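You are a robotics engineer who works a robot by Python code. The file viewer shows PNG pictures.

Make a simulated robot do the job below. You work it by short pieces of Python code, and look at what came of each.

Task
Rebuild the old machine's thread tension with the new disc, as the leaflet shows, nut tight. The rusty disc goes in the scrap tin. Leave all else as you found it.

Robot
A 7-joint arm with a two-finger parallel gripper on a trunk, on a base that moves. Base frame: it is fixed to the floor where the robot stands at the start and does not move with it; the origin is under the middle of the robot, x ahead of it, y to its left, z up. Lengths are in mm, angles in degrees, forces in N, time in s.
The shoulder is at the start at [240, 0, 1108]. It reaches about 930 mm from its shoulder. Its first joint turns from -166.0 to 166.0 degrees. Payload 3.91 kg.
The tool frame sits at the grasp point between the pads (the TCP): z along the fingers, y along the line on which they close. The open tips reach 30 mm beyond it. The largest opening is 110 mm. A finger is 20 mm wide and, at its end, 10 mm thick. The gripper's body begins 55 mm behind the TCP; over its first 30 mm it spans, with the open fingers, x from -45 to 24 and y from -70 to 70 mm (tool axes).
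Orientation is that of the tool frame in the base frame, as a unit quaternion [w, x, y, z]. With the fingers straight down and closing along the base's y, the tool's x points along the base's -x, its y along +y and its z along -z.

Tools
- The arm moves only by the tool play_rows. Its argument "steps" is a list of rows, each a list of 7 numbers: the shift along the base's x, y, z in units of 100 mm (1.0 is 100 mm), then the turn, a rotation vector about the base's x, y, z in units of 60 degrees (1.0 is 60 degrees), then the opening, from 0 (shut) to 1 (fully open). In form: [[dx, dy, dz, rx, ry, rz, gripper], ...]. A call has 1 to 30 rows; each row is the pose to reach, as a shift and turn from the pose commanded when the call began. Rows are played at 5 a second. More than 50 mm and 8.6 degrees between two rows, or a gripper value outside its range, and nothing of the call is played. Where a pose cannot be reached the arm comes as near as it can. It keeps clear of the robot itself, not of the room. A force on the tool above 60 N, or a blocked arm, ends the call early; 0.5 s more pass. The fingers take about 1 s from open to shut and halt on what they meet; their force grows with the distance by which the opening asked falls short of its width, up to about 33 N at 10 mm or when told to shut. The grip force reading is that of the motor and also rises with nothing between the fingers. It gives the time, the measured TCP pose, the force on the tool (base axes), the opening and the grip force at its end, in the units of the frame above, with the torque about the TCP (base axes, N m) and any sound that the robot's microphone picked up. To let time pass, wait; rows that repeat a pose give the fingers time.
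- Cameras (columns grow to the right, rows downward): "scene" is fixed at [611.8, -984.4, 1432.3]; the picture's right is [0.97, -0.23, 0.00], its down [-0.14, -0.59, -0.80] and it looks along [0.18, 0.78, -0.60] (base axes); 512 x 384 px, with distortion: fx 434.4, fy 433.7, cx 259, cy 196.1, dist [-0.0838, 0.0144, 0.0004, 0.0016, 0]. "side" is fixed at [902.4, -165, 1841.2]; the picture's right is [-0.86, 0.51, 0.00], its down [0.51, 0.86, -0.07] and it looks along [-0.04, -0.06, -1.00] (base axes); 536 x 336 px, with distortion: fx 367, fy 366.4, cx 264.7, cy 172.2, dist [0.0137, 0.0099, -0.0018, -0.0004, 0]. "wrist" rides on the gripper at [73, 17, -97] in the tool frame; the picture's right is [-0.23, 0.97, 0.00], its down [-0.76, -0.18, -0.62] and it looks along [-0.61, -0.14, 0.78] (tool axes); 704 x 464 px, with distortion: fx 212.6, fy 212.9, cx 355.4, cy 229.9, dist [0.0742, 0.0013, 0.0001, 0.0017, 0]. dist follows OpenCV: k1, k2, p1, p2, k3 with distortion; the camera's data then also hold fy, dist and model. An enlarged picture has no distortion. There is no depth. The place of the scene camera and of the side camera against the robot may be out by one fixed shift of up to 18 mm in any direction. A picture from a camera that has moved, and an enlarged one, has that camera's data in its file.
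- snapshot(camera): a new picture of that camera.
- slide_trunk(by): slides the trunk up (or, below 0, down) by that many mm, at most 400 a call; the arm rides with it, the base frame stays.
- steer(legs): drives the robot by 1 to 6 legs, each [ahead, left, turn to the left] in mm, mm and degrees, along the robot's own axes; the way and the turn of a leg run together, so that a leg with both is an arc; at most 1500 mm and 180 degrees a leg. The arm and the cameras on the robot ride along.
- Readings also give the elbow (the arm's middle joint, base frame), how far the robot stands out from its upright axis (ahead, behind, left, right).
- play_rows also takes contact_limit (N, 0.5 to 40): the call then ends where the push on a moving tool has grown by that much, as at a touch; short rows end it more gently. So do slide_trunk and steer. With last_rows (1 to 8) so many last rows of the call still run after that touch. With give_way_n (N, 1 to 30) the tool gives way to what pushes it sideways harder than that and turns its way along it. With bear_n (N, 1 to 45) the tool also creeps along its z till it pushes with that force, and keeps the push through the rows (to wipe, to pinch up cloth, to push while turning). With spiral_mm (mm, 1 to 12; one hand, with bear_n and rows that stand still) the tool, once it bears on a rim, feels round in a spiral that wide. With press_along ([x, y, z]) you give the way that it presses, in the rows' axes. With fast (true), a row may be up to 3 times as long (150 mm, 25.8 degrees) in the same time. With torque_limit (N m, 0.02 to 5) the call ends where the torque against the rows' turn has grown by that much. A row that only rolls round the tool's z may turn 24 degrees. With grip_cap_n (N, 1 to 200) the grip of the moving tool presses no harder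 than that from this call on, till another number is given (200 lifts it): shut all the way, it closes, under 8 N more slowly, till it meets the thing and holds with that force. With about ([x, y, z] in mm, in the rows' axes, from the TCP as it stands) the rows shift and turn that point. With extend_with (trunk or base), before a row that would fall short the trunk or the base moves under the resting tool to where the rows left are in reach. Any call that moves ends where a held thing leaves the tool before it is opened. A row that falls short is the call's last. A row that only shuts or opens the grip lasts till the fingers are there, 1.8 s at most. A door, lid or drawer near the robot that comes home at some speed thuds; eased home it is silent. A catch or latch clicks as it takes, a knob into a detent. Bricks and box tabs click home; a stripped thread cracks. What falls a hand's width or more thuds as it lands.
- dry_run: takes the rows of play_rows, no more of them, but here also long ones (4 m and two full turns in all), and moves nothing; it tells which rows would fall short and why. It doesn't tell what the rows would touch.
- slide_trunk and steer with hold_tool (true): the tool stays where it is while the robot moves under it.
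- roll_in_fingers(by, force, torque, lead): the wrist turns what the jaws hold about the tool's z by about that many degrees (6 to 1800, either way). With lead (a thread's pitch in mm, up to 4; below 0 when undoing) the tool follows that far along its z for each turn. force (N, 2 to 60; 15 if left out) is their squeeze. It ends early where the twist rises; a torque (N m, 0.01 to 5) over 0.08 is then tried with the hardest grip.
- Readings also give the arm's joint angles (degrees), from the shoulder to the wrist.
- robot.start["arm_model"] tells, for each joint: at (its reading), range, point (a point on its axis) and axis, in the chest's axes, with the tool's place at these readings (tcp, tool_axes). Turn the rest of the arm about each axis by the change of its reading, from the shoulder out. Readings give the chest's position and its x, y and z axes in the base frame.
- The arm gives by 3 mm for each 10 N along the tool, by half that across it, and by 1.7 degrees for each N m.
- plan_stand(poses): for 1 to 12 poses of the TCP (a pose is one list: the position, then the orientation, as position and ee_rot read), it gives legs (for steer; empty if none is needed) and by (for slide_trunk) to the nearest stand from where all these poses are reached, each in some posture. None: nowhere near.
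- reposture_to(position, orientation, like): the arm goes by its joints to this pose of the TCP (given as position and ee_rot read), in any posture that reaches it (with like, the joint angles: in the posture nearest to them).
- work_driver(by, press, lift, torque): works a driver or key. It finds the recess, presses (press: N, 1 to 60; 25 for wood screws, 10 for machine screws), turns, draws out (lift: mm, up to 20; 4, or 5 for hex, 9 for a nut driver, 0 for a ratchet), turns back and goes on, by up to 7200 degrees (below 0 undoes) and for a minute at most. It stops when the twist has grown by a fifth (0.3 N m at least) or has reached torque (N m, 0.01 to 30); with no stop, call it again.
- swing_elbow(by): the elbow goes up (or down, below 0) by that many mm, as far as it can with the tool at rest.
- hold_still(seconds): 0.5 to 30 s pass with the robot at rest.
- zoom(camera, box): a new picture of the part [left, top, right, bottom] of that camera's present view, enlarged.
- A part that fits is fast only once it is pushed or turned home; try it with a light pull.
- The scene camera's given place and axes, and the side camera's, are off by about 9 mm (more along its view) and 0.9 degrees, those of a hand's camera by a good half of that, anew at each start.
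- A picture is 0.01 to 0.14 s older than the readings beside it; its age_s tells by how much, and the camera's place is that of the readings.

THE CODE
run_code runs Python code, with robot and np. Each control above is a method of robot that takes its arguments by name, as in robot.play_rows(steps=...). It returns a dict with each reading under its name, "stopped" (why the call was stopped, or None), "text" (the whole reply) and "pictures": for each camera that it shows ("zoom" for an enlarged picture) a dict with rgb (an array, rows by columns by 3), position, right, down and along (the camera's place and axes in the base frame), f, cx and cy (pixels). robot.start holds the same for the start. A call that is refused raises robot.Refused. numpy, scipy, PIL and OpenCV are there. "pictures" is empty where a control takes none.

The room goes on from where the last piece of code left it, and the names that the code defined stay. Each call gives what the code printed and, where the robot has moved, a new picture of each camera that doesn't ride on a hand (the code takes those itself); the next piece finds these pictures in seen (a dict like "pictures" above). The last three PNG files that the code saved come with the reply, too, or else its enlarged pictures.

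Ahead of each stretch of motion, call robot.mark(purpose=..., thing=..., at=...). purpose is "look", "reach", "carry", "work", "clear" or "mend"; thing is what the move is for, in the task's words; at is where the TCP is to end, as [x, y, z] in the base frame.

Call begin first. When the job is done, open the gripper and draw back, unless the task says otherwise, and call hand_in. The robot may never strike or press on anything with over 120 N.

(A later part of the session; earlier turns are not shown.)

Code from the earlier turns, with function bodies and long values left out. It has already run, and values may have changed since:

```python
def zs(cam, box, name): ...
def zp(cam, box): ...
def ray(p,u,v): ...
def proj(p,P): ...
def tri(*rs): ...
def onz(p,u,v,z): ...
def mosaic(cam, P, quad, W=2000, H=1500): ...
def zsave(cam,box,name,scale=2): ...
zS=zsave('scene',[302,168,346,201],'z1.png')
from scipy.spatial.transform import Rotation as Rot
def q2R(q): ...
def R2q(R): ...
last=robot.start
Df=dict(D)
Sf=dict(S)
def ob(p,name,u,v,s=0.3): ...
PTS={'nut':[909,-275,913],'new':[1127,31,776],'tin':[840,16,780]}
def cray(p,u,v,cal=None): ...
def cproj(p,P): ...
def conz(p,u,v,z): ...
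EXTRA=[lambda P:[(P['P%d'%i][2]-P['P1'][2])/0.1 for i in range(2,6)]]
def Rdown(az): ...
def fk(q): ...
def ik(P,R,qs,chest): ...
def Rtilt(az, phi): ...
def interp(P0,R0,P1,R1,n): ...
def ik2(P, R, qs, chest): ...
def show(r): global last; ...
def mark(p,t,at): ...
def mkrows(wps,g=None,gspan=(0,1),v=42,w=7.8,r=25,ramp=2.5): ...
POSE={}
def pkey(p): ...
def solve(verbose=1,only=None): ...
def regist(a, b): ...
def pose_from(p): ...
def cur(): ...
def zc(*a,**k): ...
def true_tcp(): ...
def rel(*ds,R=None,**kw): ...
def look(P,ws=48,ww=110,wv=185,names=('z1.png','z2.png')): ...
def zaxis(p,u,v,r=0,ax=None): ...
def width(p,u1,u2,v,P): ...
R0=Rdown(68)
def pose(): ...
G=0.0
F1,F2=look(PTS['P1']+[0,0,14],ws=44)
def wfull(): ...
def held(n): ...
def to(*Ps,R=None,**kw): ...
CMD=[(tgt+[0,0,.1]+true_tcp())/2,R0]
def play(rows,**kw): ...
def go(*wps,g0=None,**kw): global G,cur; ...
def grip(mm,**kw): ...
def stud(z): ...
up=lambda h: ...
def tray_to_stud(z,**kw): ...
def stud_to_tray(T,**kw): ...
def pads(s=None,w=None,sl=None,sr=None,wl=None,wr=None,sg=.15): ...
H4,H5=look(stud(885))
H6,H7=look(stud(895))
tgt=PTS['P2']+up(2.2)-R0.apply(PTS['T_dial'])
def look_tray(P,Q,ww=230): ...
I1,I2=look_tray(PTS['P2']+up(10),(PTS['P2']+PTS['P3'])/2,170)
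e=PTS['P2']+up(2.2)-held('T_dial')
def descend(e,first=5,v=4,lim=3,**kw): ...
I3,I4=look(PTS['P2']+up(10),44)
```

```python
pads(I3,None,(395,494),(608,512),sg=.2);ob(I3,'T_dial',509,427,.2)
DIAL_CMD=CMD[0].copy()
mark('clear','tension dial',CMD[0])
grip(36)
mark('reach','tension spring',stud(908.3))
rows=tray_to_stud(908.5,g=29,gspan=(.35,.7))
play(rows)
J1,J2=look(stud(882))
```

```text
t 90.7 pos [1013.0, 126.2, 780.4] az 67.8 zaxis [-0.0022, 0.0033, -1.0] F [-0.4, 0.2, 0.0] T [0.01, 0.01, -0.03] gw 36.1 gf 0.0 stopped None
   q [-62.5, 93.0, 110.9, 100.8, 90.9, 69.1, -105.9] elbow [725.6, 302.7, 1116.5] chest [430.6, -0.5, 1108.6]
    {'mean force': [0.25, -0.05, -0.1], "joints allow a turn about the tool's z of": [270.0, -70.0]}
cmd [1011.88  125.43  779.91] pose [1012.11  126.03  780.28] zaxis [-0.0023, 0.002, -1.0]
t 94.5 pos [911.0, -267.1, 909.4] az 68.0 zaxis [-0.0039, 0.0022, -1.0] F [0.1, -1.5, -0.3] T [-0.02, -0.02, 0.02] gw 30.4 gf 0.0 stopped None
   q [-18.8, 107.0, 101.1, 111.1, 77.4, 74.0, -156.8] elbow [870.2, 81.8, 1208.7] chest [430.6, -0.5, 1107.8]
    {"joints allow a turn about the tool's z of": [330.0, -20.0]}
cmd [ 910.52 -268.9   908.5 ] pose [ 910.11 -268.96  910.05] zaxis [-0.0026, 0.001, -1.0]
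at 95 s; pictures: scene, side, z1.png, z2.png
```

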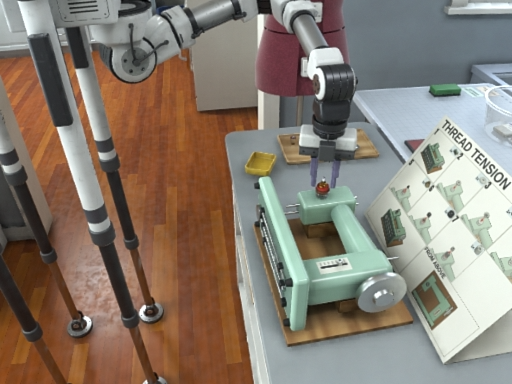

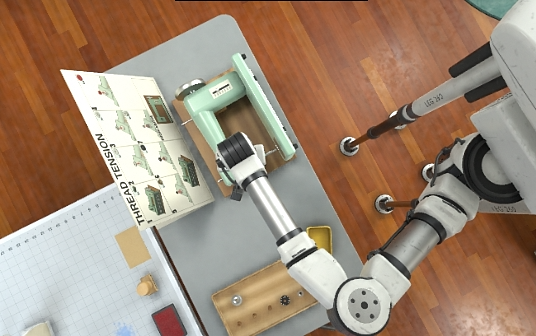

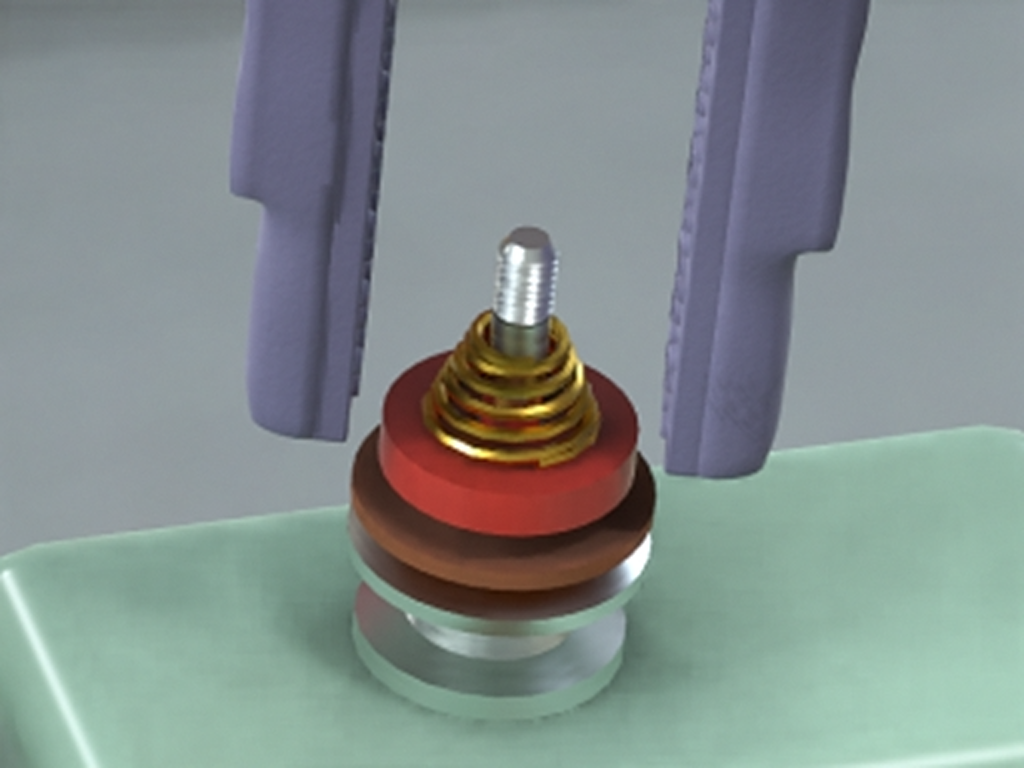

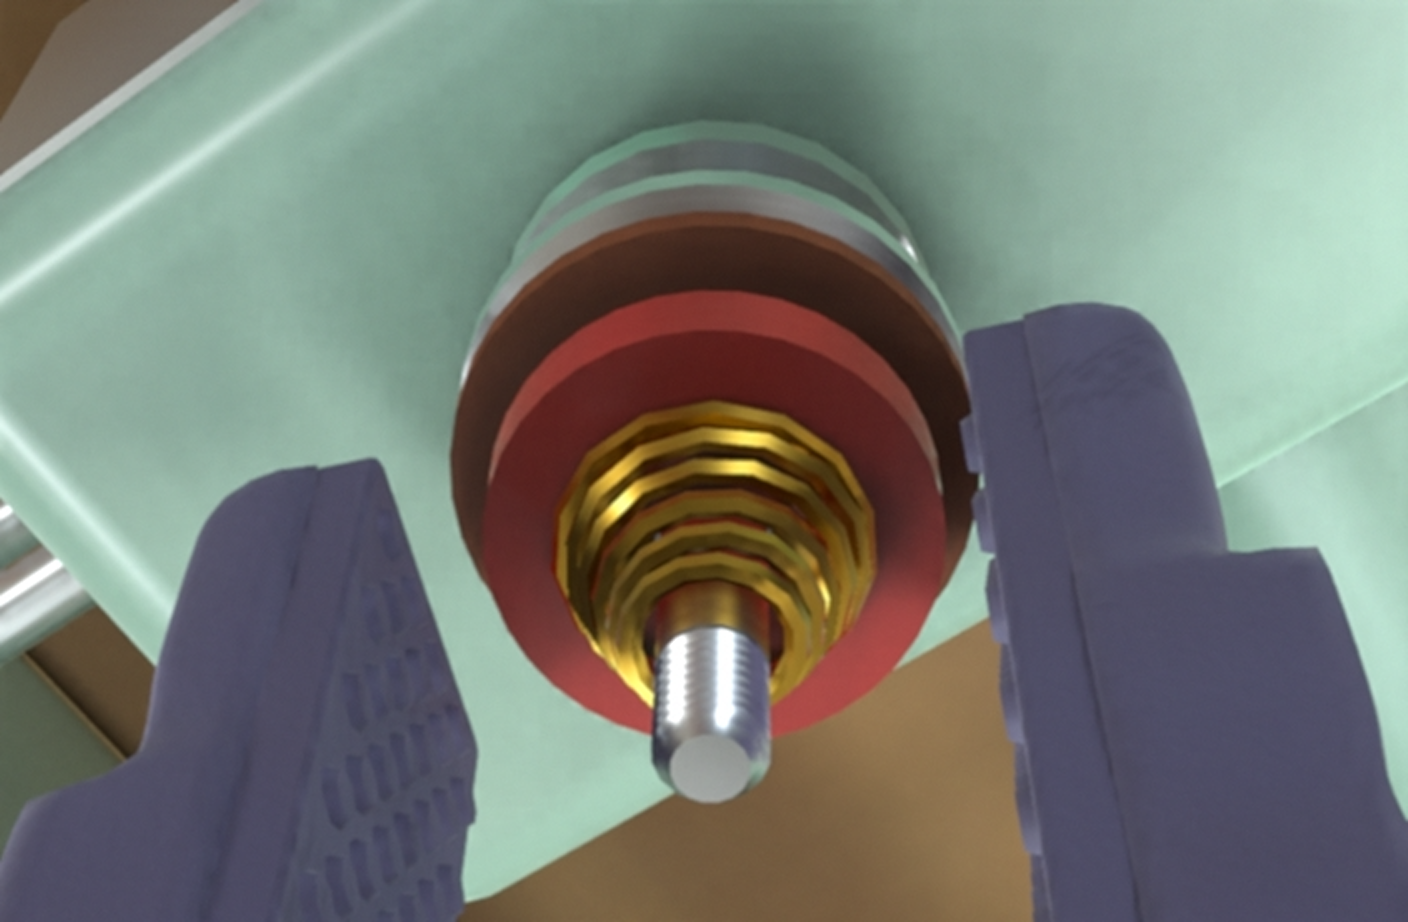

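```python
pads(J1,J2,(346,442),(665,473),(378,456),(963,332));ob(J2,'tip',710,768,.1);ob(J1,'tip',530,238,.12)
solve(only=['tip'])
print('tcp',true_tcp(),'tips z',true_tcp()[2]-30,'err',(PTS['tip']-true_tcp())[:2])
print('washer top',zaxis(zS,482,492,13),zaxis(J2,715,331,13),'bot',zaxis(zS,478,537,13),zaxis(J2,715,290,13),'rust top',zaxis(zS,474,575,15.5),zaxis(J2,715,225,15.5),'bot',zaxis(zS,472,596,15.5),zaxis(J2,715,211,15.5),'low top',zaxis(zS,470,622,15.5),zaxis(J2,715,184,15.5),'bot',zaxis(zS,468,642,15.5),zaxis(J2,715,170,15.5))
```

```text
4 wrist ('pad', -1, 1) [-0.03 -0.27]
cost 38.7
tip [ 910.41 -269.    900.37] [0.18 0.2  0.36]
[ 910.11 -268.96  910.05   30.4 ] [ 0.38  0.55 -0.43  0.01  0.01 -0.    0.09]
tcp [ 910.49 -268.41  909.62] tips z 879.6205910770864 err [-0.07 -0.59]
washer top 877.83 880.18 bot 872.63 875.0 rust top 870.07 872.24 bot 867.62 870.31 low top 864.58 866.47 bot 862.22 864.41
at 95 s; pictures: none, as the robot has not moved
```

```python
_cray=cray
def cray(p,u,v,cal=None):
    o,d=_cray(p,u,v)
    if p['cam']=='wrist' and pkey(p) in POSE:
        n=POSE[pkey(p)];Rn=Rot.from_rotvec(np.radians(n[3:6]))
        return p['tcp']+n[:3]+Rn.apply(o-p['tcp']),Rn.apply(d)
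    return o,d
print('washer top',zaxis(zS,482,492,13),zaxis(J2,715,331,13),'bot',zaxis(zS,478,537,13),zaxis(J2,715,290,13),'rust top',zaxis(zS,474,575,15.5),zaxis(J2,715,225,15.5),'bot',zaxis(zS,472,596,15.5),zaxis(J2,715,211,15.5),'low top',zaxis(zS,470,622,15.5),zaxis(J2,715,184,15.5),'bot',zaxis(zS,468,642,15.5),zaxis(J2,715,170,15.5))
```

```text
washer top 877.83 878.28 bot 872.63 873.04 rust top 870.07 870.18 bot 867.62 868.23 low top 864.58 864.34 bot 862.22 862.27
at 95 s; pictures: none, as the robot has not moved
```

```python
mark('reach','tension spring',stud(908.3))
play([[0,0,0,0,0,0,22/110],[0,-.005,-.013,0,0,0,22/110],[0,-.005,-.013,0,0,0,0]],grip_cap_n=5)
J3,J4=look(stud(882))
```

```text
t 96.3 pos [911.2, -268.2, 909.1] az 68.0 zaxis [-0.0028, 0.0005, -1.0] F [-0.1, -0.6, -1.5] T [-0.01, -0.04, 0.0] gw 16.6 gf 6.9 stopped None
   q [-18.8, 107.0, 101.2, 111.0, 77.5, 73.8, -156.8] elbow [869.0, 79.8, 1205.2] chest [430.6, -0.5, 1107.8]
    {"joints allow a turn about the tool's z of": [330.0, -20.0]}
cmd [ 910.52 -269.4   907.2 ] pose [ 910.8  -268.68  908.42] zaxis [-0.0017, 0.0008, -1.0]
at 96 s; pictures: scene, side, z1.png, z2.png
```

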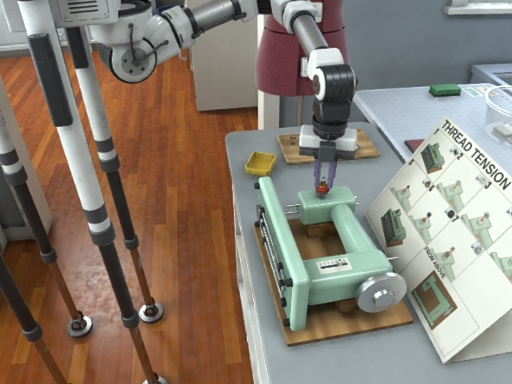

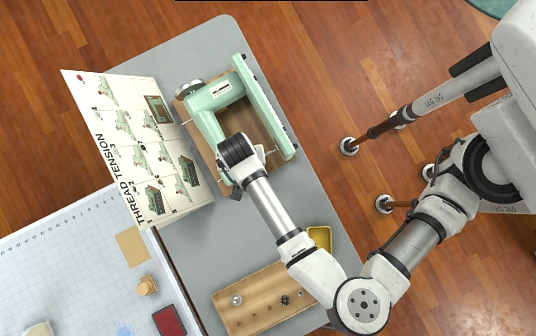

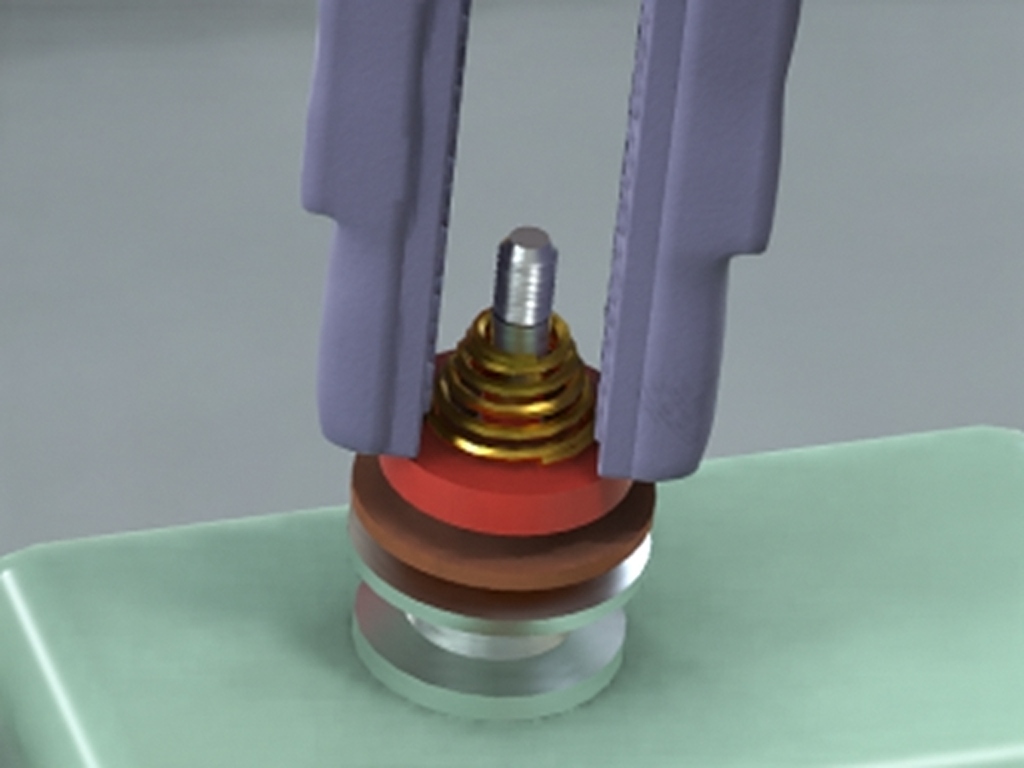

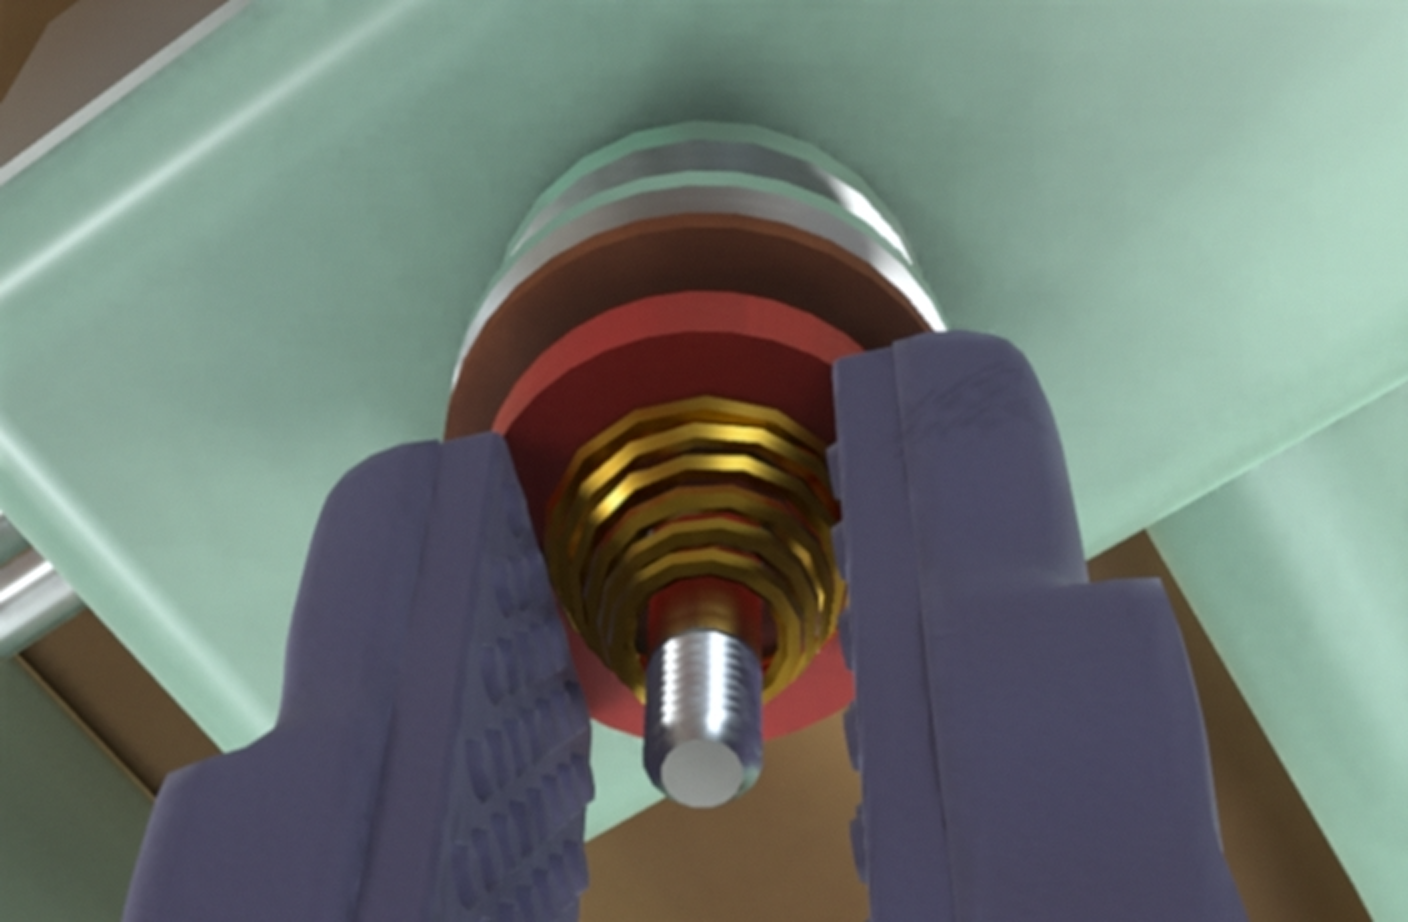

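```python
pads(J3,J4,(417,458),(599,475),(502,431),(832,361));ob(J4,'tip',702,773,.1)
solve(only=['tip']);print(true_tcp())
mark('carry','tension spring',PTS['P3']+up(30))
play(go(CMD[0]+up(34),v=7,ramp=2))
J5,J6=look(stud(900))
```

```text
4 wrist ('pad', -1, 1) [-0.03 -0.27]
cost 39.8
tip [ 910.43 -268.97  900.32] [0.17 0.19 0.36]
[ 910.8  -268.68  908.42   16.6 ] [-0.11 -0.11  0.28  0.    0.   -0.   -0.02]
[ 910.69 -268.79  908.7 ]
t 97.9 pos [910.4, -266.2, 941.8] az 68.0 zaxis [-0.0028, 0.0005, -1.0] F [-0.3, -0.6, 0.0] T [-0.01, -0.03, -0.01] gw 16.6 gf 7.7 stopped None
   q [-19.9, 108.7, 97.4, 110.8, 74.6, 76.9, -156.0] elbow [866.6, 84.3, 1217.2] chest [430.4, 0.7, 1107.2]
    {"joints allow a turn about the tool's z of": [330.0, -20.0]}
cmd [ 910.52 -269.4   941.2 ] pose [ 910.57 -267.74  941.71] zaxis [-0.0017, 0.001, -1.0]
at 98 s; pictures: scene, side, z1.png, z2.png
```

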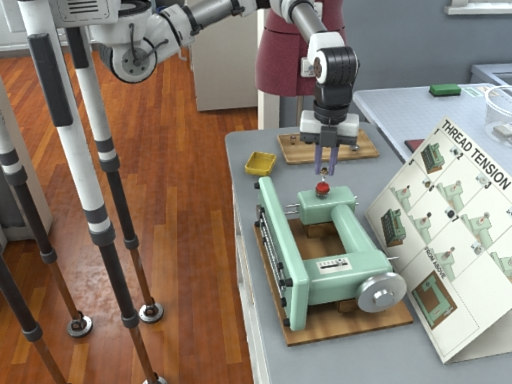

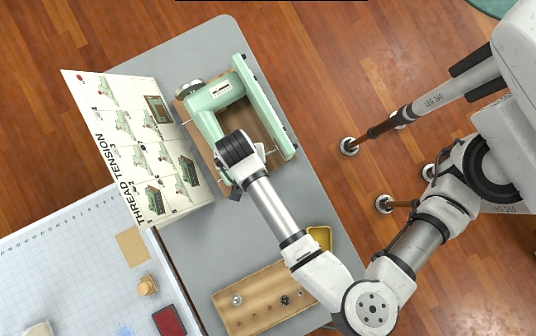

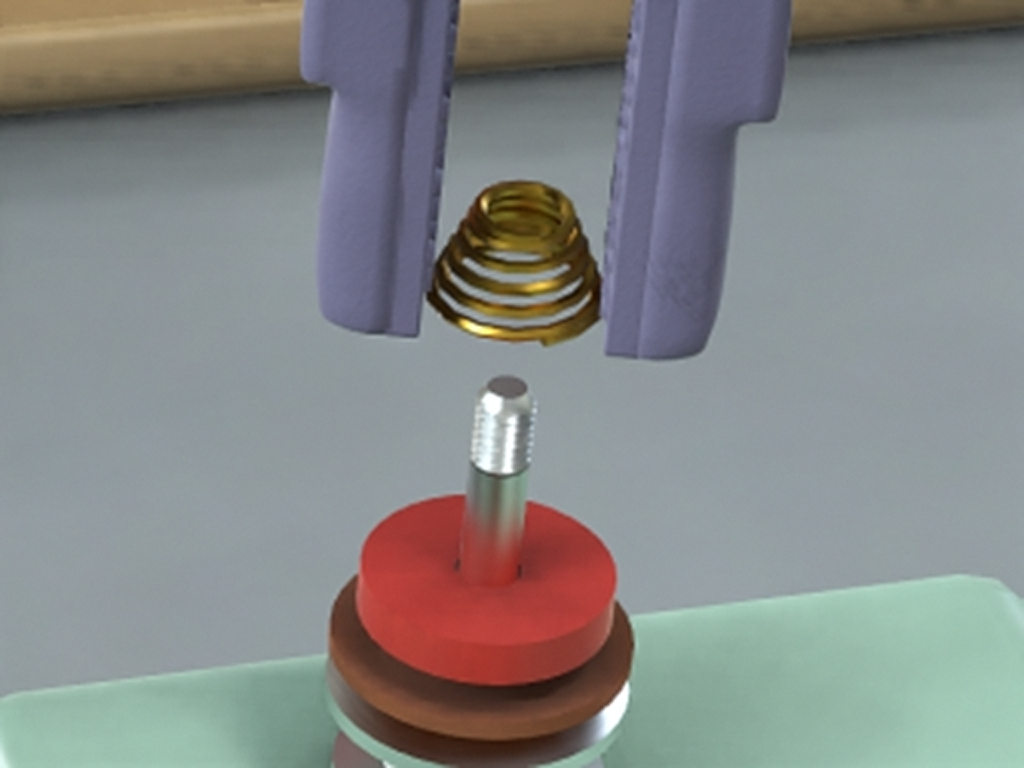

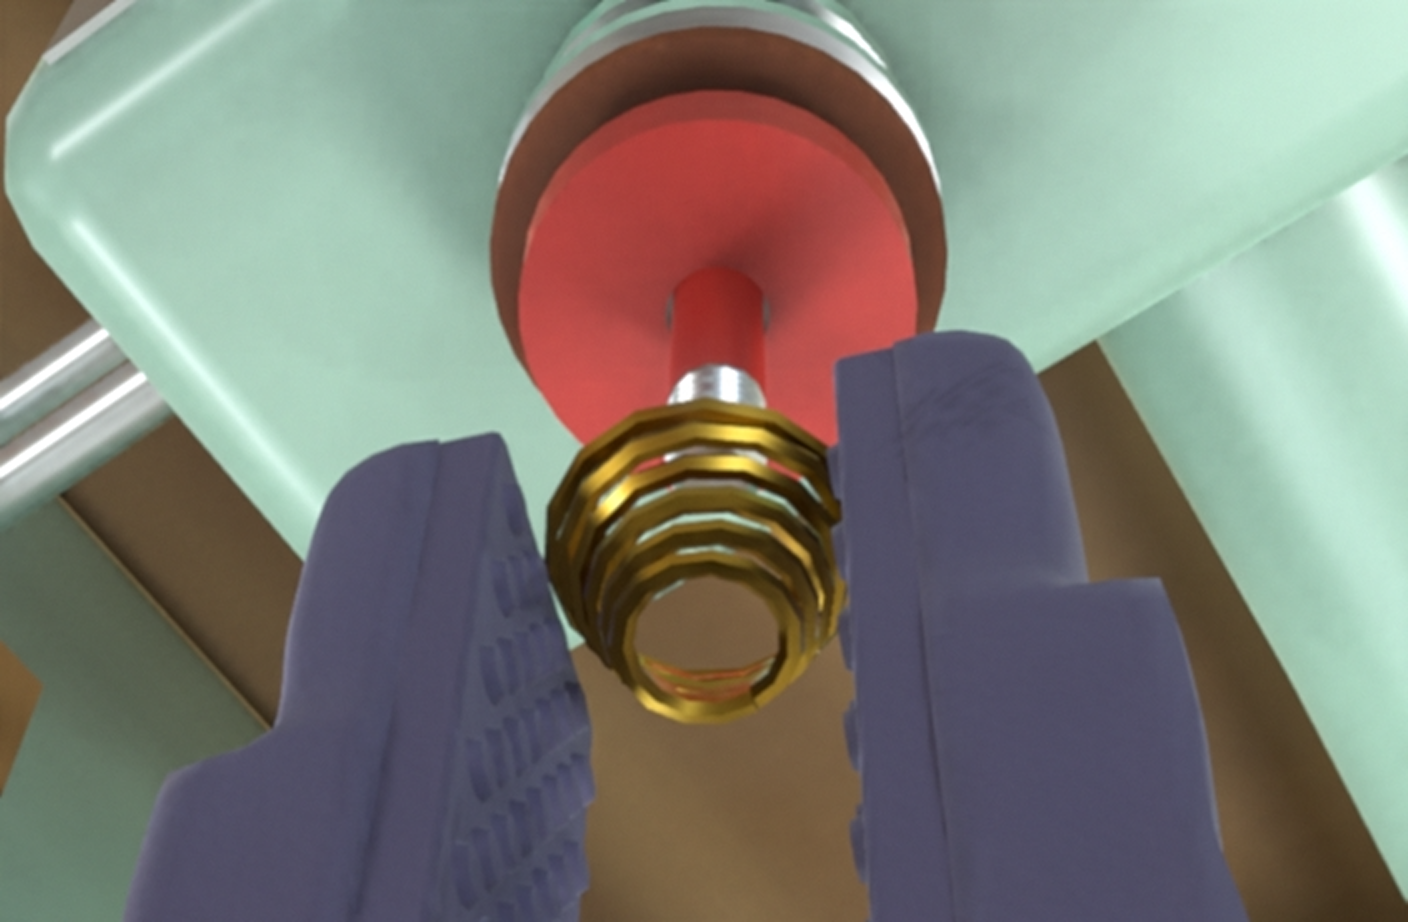

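```python
PTS['T_spr']=np.array([0,0,20.])
pads(J5,None,(418,338),(605,355));ob(J5,'T_spr',524,206,.2);ob(J6,'T_spr',708,642,.2)
FLOOR=zaxis(F1,503,556,6,PTS['P1']);print(FLOOR,zaxis(I1,861,498,6,PTS['P3']))
SP=np.array([958,68,FLOOR])
mark('carry','tension spring',SP+up(30.7))
play(stud_to_tray(SP+up(39),v=38))
K1,K2=look_tray(SP+up(8),(PTS['P1']+PTS['P2']+SP)/3,200)
```

```text
744.75 744.61
t 101.3 pos [957.5, 69.3, 785.1] az 68.0 zaxis [-0.0039, 0.0022, -1.0] F [0.5, 0.4, 0.9] T [-0.03, 0.03, 0.0] gw 16.6 gf 7.3 stopped None
   q [-62.9, 95.8, 112.4, 114.4, 94.0, 67.4, -119.2] elbow [724.7, 304.6, 1131.3] chest [430.4, 0.6, 1107.6]
    {"joints allow a turn about the tool's z of": [290.0, -50.0]}
cmd [958.    68.   783.75] pose [956.98  69.09 784.99] zaxis [-0.002, 0.0016, -1.0]
at 101 s; pictures: scene, side, z1.png, z2.png
```

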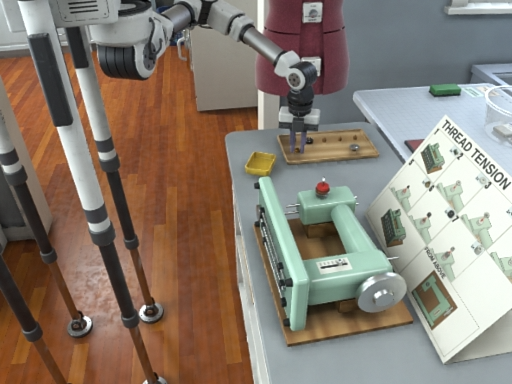

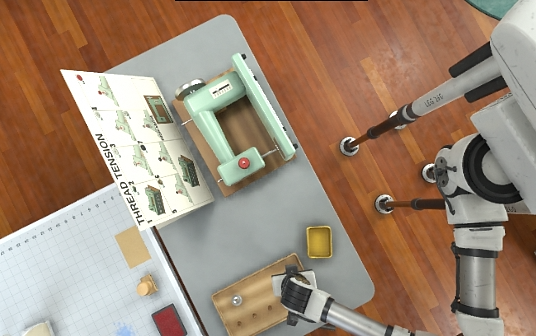

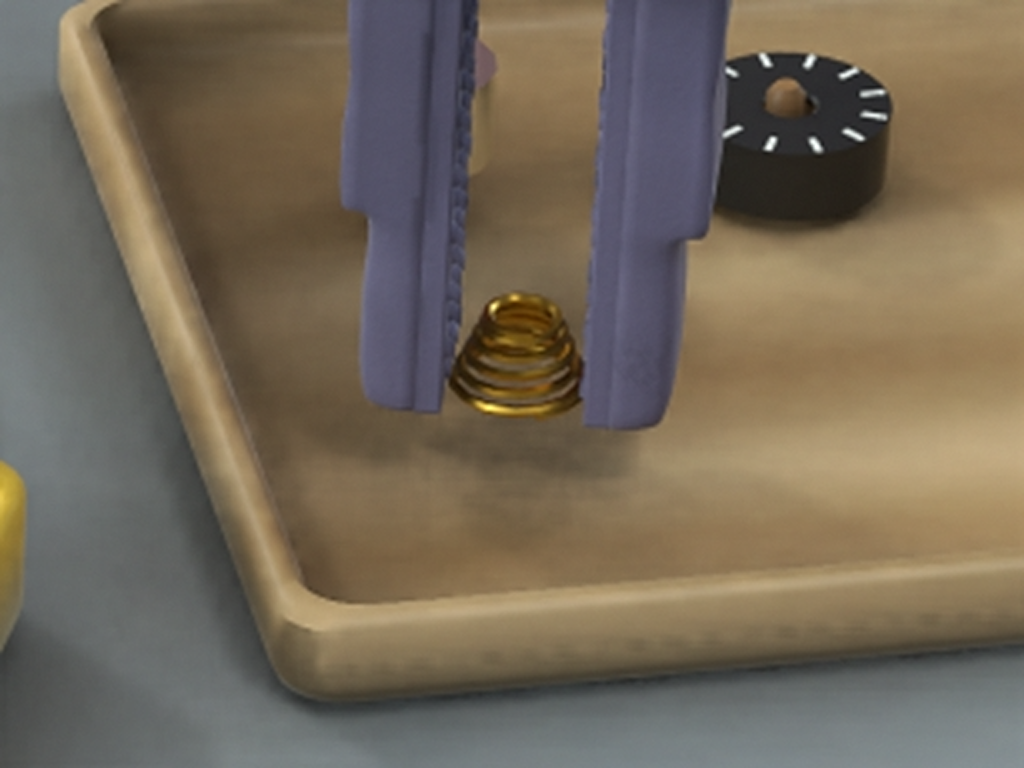

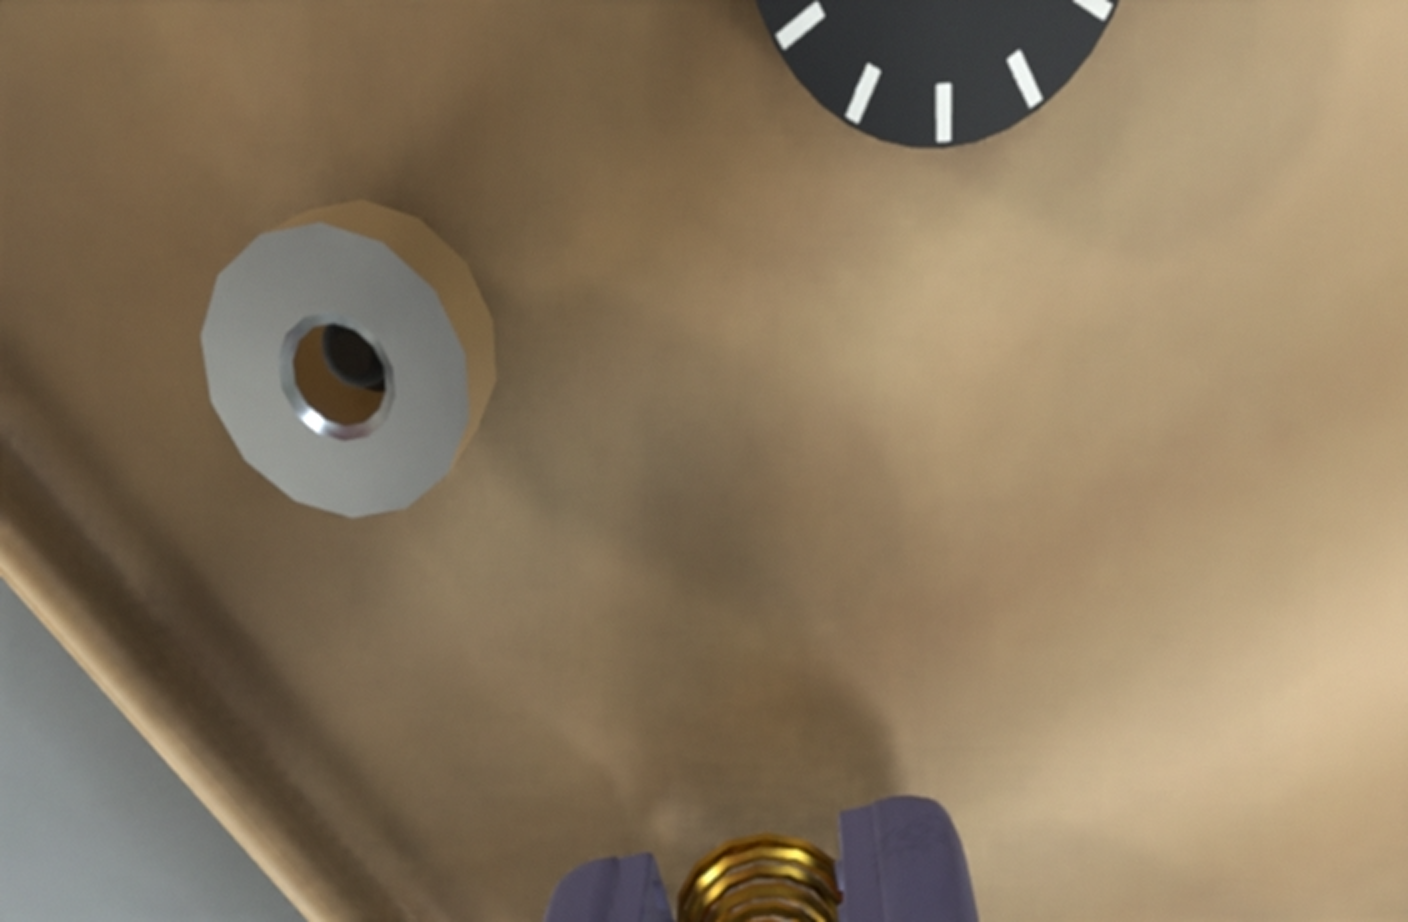

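```python
PTS['nutP']=PTS['P1']+up(12.8)
EXTRA.append(lambda P:(P['nutP']-P['P1']-[0,0,12.8])/[.5,.5,.25])
pads(K1,None,(440,413),(584,427),sg=.2);ob(K1,'T_spr',524,311,.3);ob(K2,'nutP',338,377,.15);ob(I1,'nutP',146.5,388,.2)
solve(only=['nutP','T_spr','P1']);print(true_tcp())
FLOOR=zaxis(F1,503,556,6,PTS['P1'])
dz=FLOOR+30.6-true_tcp()[2];print(dz)
mark('carry','tension spring',CMD[0]+up(dz))
play(go(CMD[0]+up(dz),v=2.5,ramp=1.5),contact_limit=2)
K3,K4=look(SP+up(8),44)
```

```text
4 wrist ('pad', -1, 1) [-0.03 -0.27]
cost 45.3
P1 [961.05 128.46 754.47] [0.25 0.3  0.4 ]
T_spr [ 0.24  0.06 19.99] [0.2  0.14 0.36]
nutP [961.71 128.07 767.33] [0.27 0.35 0.43]
[956.98  69.09 784.99  16.6 ] [ 0.95 -0.18 -0.3   0.   -0.02  0.02  0.12]
[957.93  68.91 784.69]
-9.238386257946331
t 103.4 pos [958.8, 69.8, 774.8] az 68.0 zaxis [-0.0028, 0.0005, -1.0] F [-0.4, -0.9, 0.5] T [0.01, 0.03, 0.02] gw 16.6 gf 7.4 stopped stopped in row 6: the force on the tool changed by as much as was asked; the commanded pose now lies on the row's line, as far along as the tool got
   q [-62.6, 95.0, 113.3, 114.0, 95.0, 66.8, -119.4] elbow [724.3, 306.2, 1128.2] chest [430.4, 0.6, 1107.6]
    {"joints allow a turn about the tool's z of": [290.0, -50.0], 'stopped in row 6': "the force on the tool changed by as much as was asked; the commanded pose now lies on the row's line, as far along as the tool got"}
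cmd [956.9   69.06 776.5 ] pose [956.9   69.06 776.5 ] zaxis [-0.0024, 0.0017, -1.0]
at 103 s; pictures: scene, side, z1.png, z2.png
```

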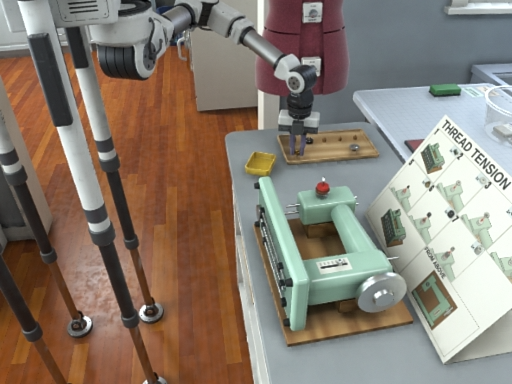

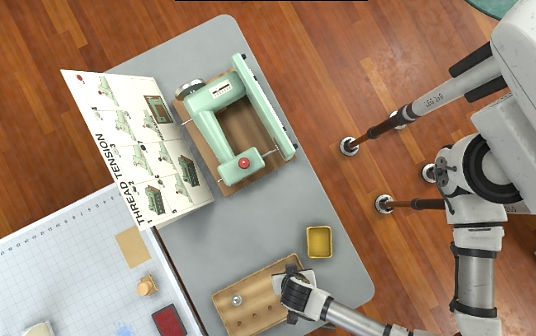

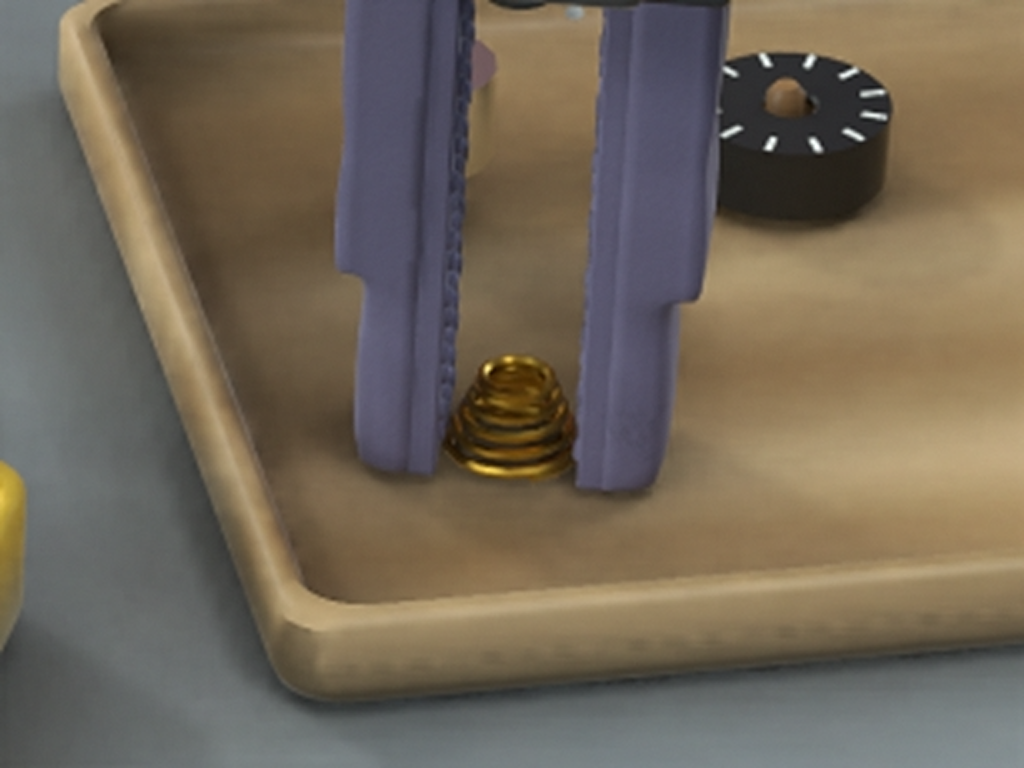

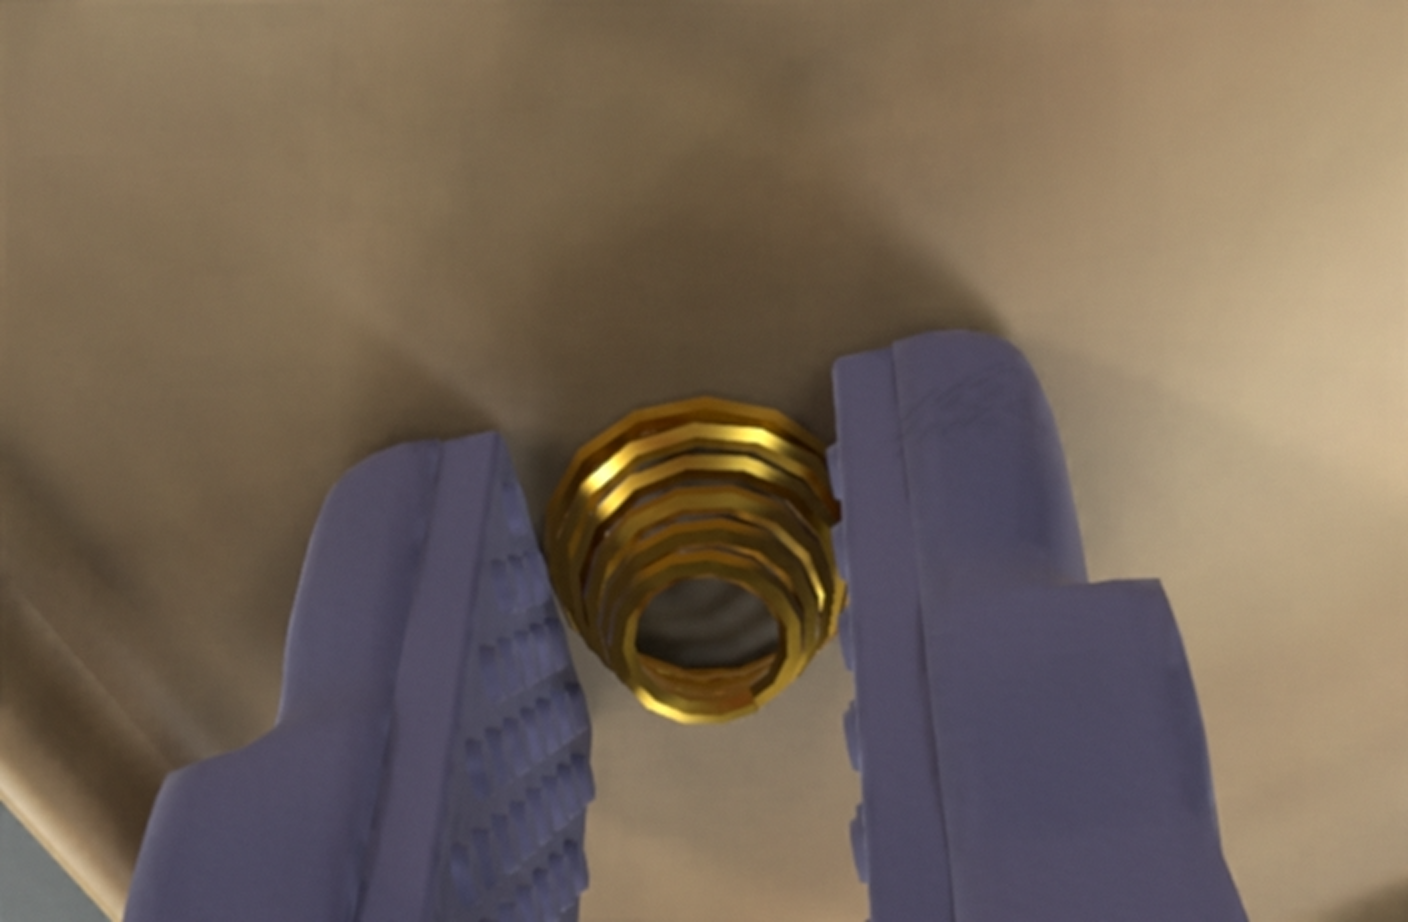

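```python
pads(K3,None,(434,475),(577,488),sg=.2);ob(K3,'T_spr',517,372,.3)
CMD[0]=np.array([958,68.6,775.6])   # expressed as the true place of the tool
SPR_CMD=CMD[0].copy()
mark('clear','tension spring',CMD[0])
grip(35)
mark('reach','red washer',stud(903))
play(tray_to_stud(903.2))
L1,L2=look(stud(880))
L3=zc('side',*cproj(Df,SP)[0],88,'z3.png',1)
```

```text
t 104.1 pos [958.8, 69.8, 774.8] az 68.0 zaxis [-0.0028, 0.0005, -1.0] F [0.8, -0.5, -0.6] T [0.01, -0.01, -0.01] gw 34.5 gf 0.0 stopped None
   q [-62.6, 95.0, 113.3, 114.0, 95.0, 66.8, -119.4] elbow [724.3, 306.2, 1128.2] chest [430.4, 0.6, 1107.6]
    {'mean force': [-0.16, 0.0, 0.02], "joints allow a turn about the tool's z of": [290.0, -50.0]}
cmd [958.   68.6 775.6] pose [956.89  69.07 776.5 ] zaxis [-0.0025, 0.0018, -1.0]
t 107.5 pos [909.5, -270.2, 903.9] az 68.0 zaxis [-0.0028, 0.0005, -1.0] F [1.1, -0.7, 0.0] T [0.01, 0.01, 0.03] gw 34.5 gf 0.1 stopped None
   q [-18.5, 106.5, 101.7, 111.0, 78.2, 73.6, -157.2] elbow [871.6, 73.7, 1203.3] chest [430.4, 0.6, 1107.0]
    {"joints allow a turn about the tool's z of": [330.0, -20.0]}
cmd [ 910.43 -268.92  903.2 ] pose [ 910.18 -269.24  903.49] zaxis [-0.001, -0.0007, -1.0]
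at 108 s; pictures: scene, side, z1.png, z2.png, z3.png
```

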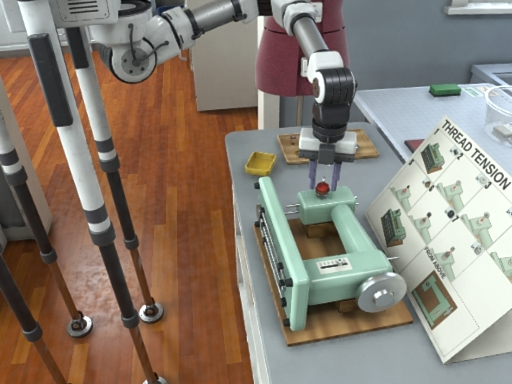

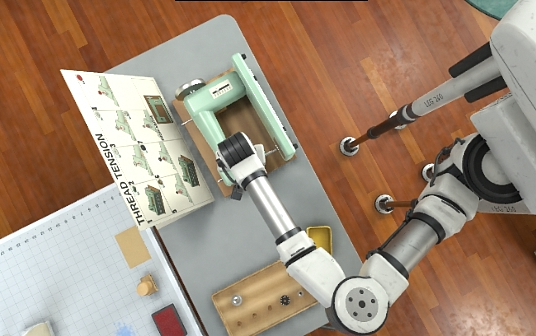

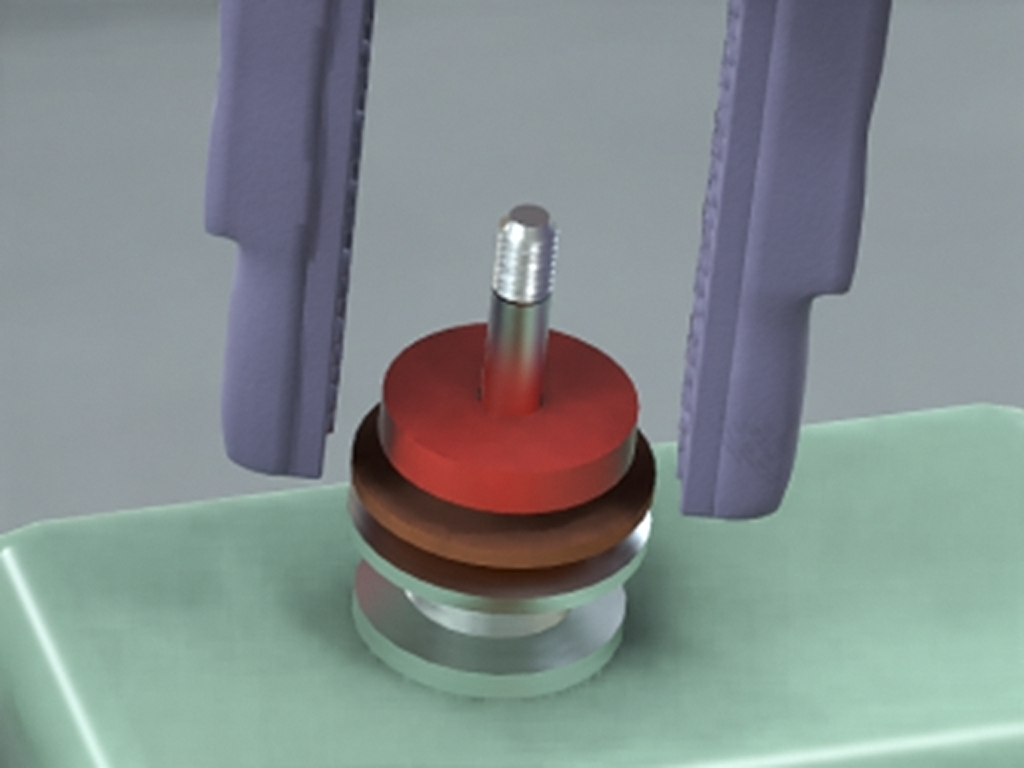

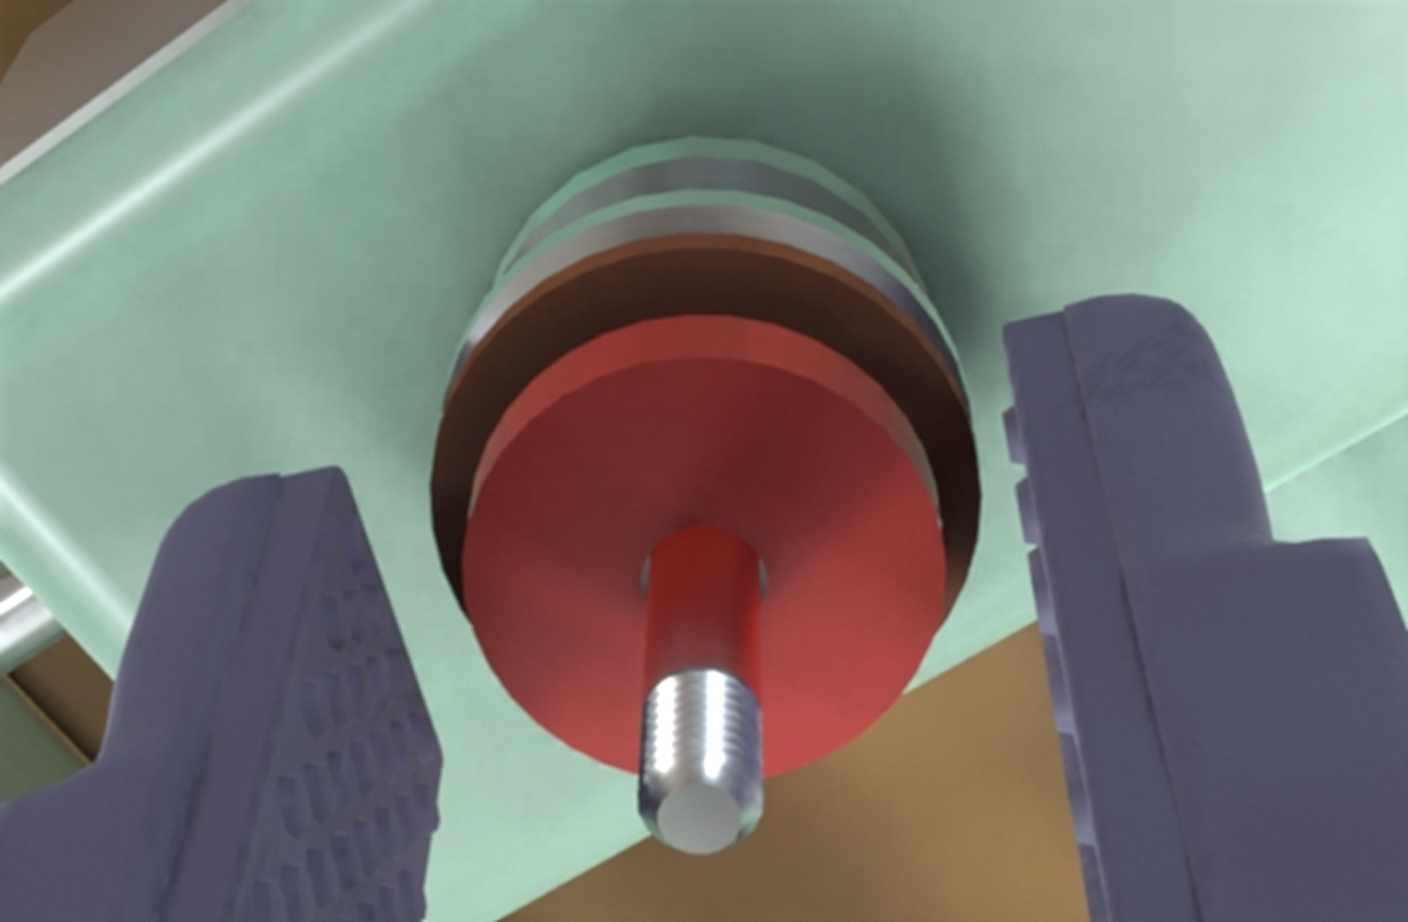

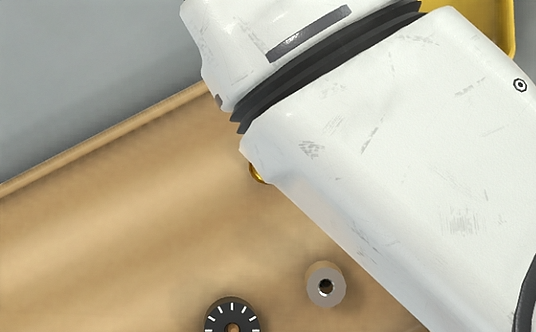

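```python
pads(L1,L2,(321,479),(682,515),(341,464),(1002,324));ob(L2,'tip',699,819,.1)
solve(only=['tip']);print(true_tcp())
e=PTS['tip']-true_tcp();assert np.abs(e[:2]).max()<0.8 and 901.5<true_tcp()[2]<904.5
mark('reach','red washer',CMD[0])
grip(0,grip_cap_n=8)
assert 24<last['grip_width']<27
def slow_then(zs,fn):
    """slow straight lift by the heights zs, then the rows of fn() from there"""
    rows=[[0,0,z/100,0,0,0,G] for z in zs]
    CMD[0]=CMD[0]+up(zs[-1])
    try: r2=fn()
    finally: CMD[0]=CMD[0]-up(zs[-1])
    return rows+[[r[0],r[1],r[2]+zs[-1]/100]+r[3:] for r in r2]
tgt=PTS['P3']+up(30.7)
mark('carry','red washer',tgt)
play(slow_then([2,7,14,22,30],lambda:stud_to_tray(tgt+up(12))))
L4,L5=look_tray(PTS['P3']+up(10),(PTS['P3']+PTS['P4'])/2,170)
L6=zc('scene',*cproj(Sf,stud(878))[0],44,'z3.png')
```

```text
4 wrist ('pad', -1, 1) [-0.03 -0.28]
cost 48.8
tip [ 910.4  -268.86  900.4 ] [0.16 0.17 0.35]
[ 910.18 -269.24  903.49   34.5 ] [-0.13 -0.47 -0.44  0.    0.02 -0.01  0.18]
[ 910.05 -269.71  903.05]
Traceback (most recent call last):
  File "code39", line 4, in <module>
    e=PTS['tip']-true_tcp();assert np.abs(e[:2]).max()<0.8 and 901.5<true_tcp()[2]<904.5
                                   ^^^^^^^^^^^^^^^^^^^^^^^^^^^^^^^^^^^^^^^^^^^^^^^^^^^^^
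AssertionError
at 108 s; pictures: none, as the robot has not moved
```

```python
mark('reach','red washer',CMD[0])
grip(0,grip_cap_n=8)
assert 24<last['grip_width']<27
def slow_then(zs,fn):
    """slow straight lift by the heights zs, then the rows of fn() from there"""
    rows=[[0,0,z/100,0,0,0,G] for z in zs]
    CMD[0]=CMD[0]+up(zs[-1])
    try: r2=fn()
    finally: CMD[0]=CMD[0]-up(zs[-1])
    return rows+[[r[0],r[1],r[2]+zs[-1]/100]+r[3:] for r in r2]
tgt=PTS['P3']+[-.4,-.6,30.7]
mark('carry','red washer',tgt)
play(slow_then([2,7,14,22,30],lambda:stud_to_tray(tgt+up(12))))
L4,L5=look_tray(PTS['P3']+up(10),(PTS['P3']+PTS['P4'])/2,170)
L6=zc('scene',*cproj(Sf,stud(878))[0],44,'z3.png')
```

```text
t 109.1 pos [909.6, -269.8, 904.0] az 68.0 zaxis [-0.0028, 0.0005, -1.0] F [-0.5, -0.2, -0.3] T [-0.03, 0.02, 0.03] gw 23.6 gf 8.7 stopped None
   q [-18.5, 106.5, 101.7, 111.1, 78.2, 73.6, -157.1] elbow [872.1, 76.2, 1200.0] chest [430.4, 0.6, 1107.0]
    {'mean force': [-0.09, -0.03, 0.0], "joints allow a turn about the tool's z of": [330.0, -20.0]}
cmd [ 910.43 -268.92  903.2 ] pose [ 910.19 -268.84  903.59] zaxis [-0.0009, -0.0008, -1.0]
Traceback (most recent call last):
  File "code40", line 4, in <module>
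    assert 24<last['grip_width']<27
           ^^^^^^^^^^^^^^^^^^^^^^^^
AssertionError
at 109 s; pictures: scene, side
```

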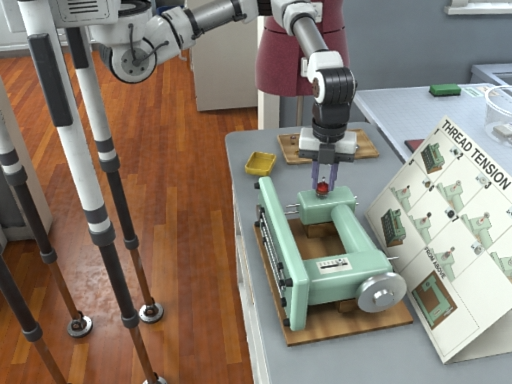

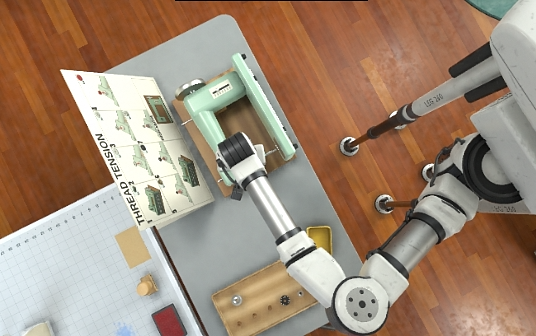

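```python
L7,L8=look(stud(880))
```

```text
at 109 s; pictures: z1.png, z2.png
```

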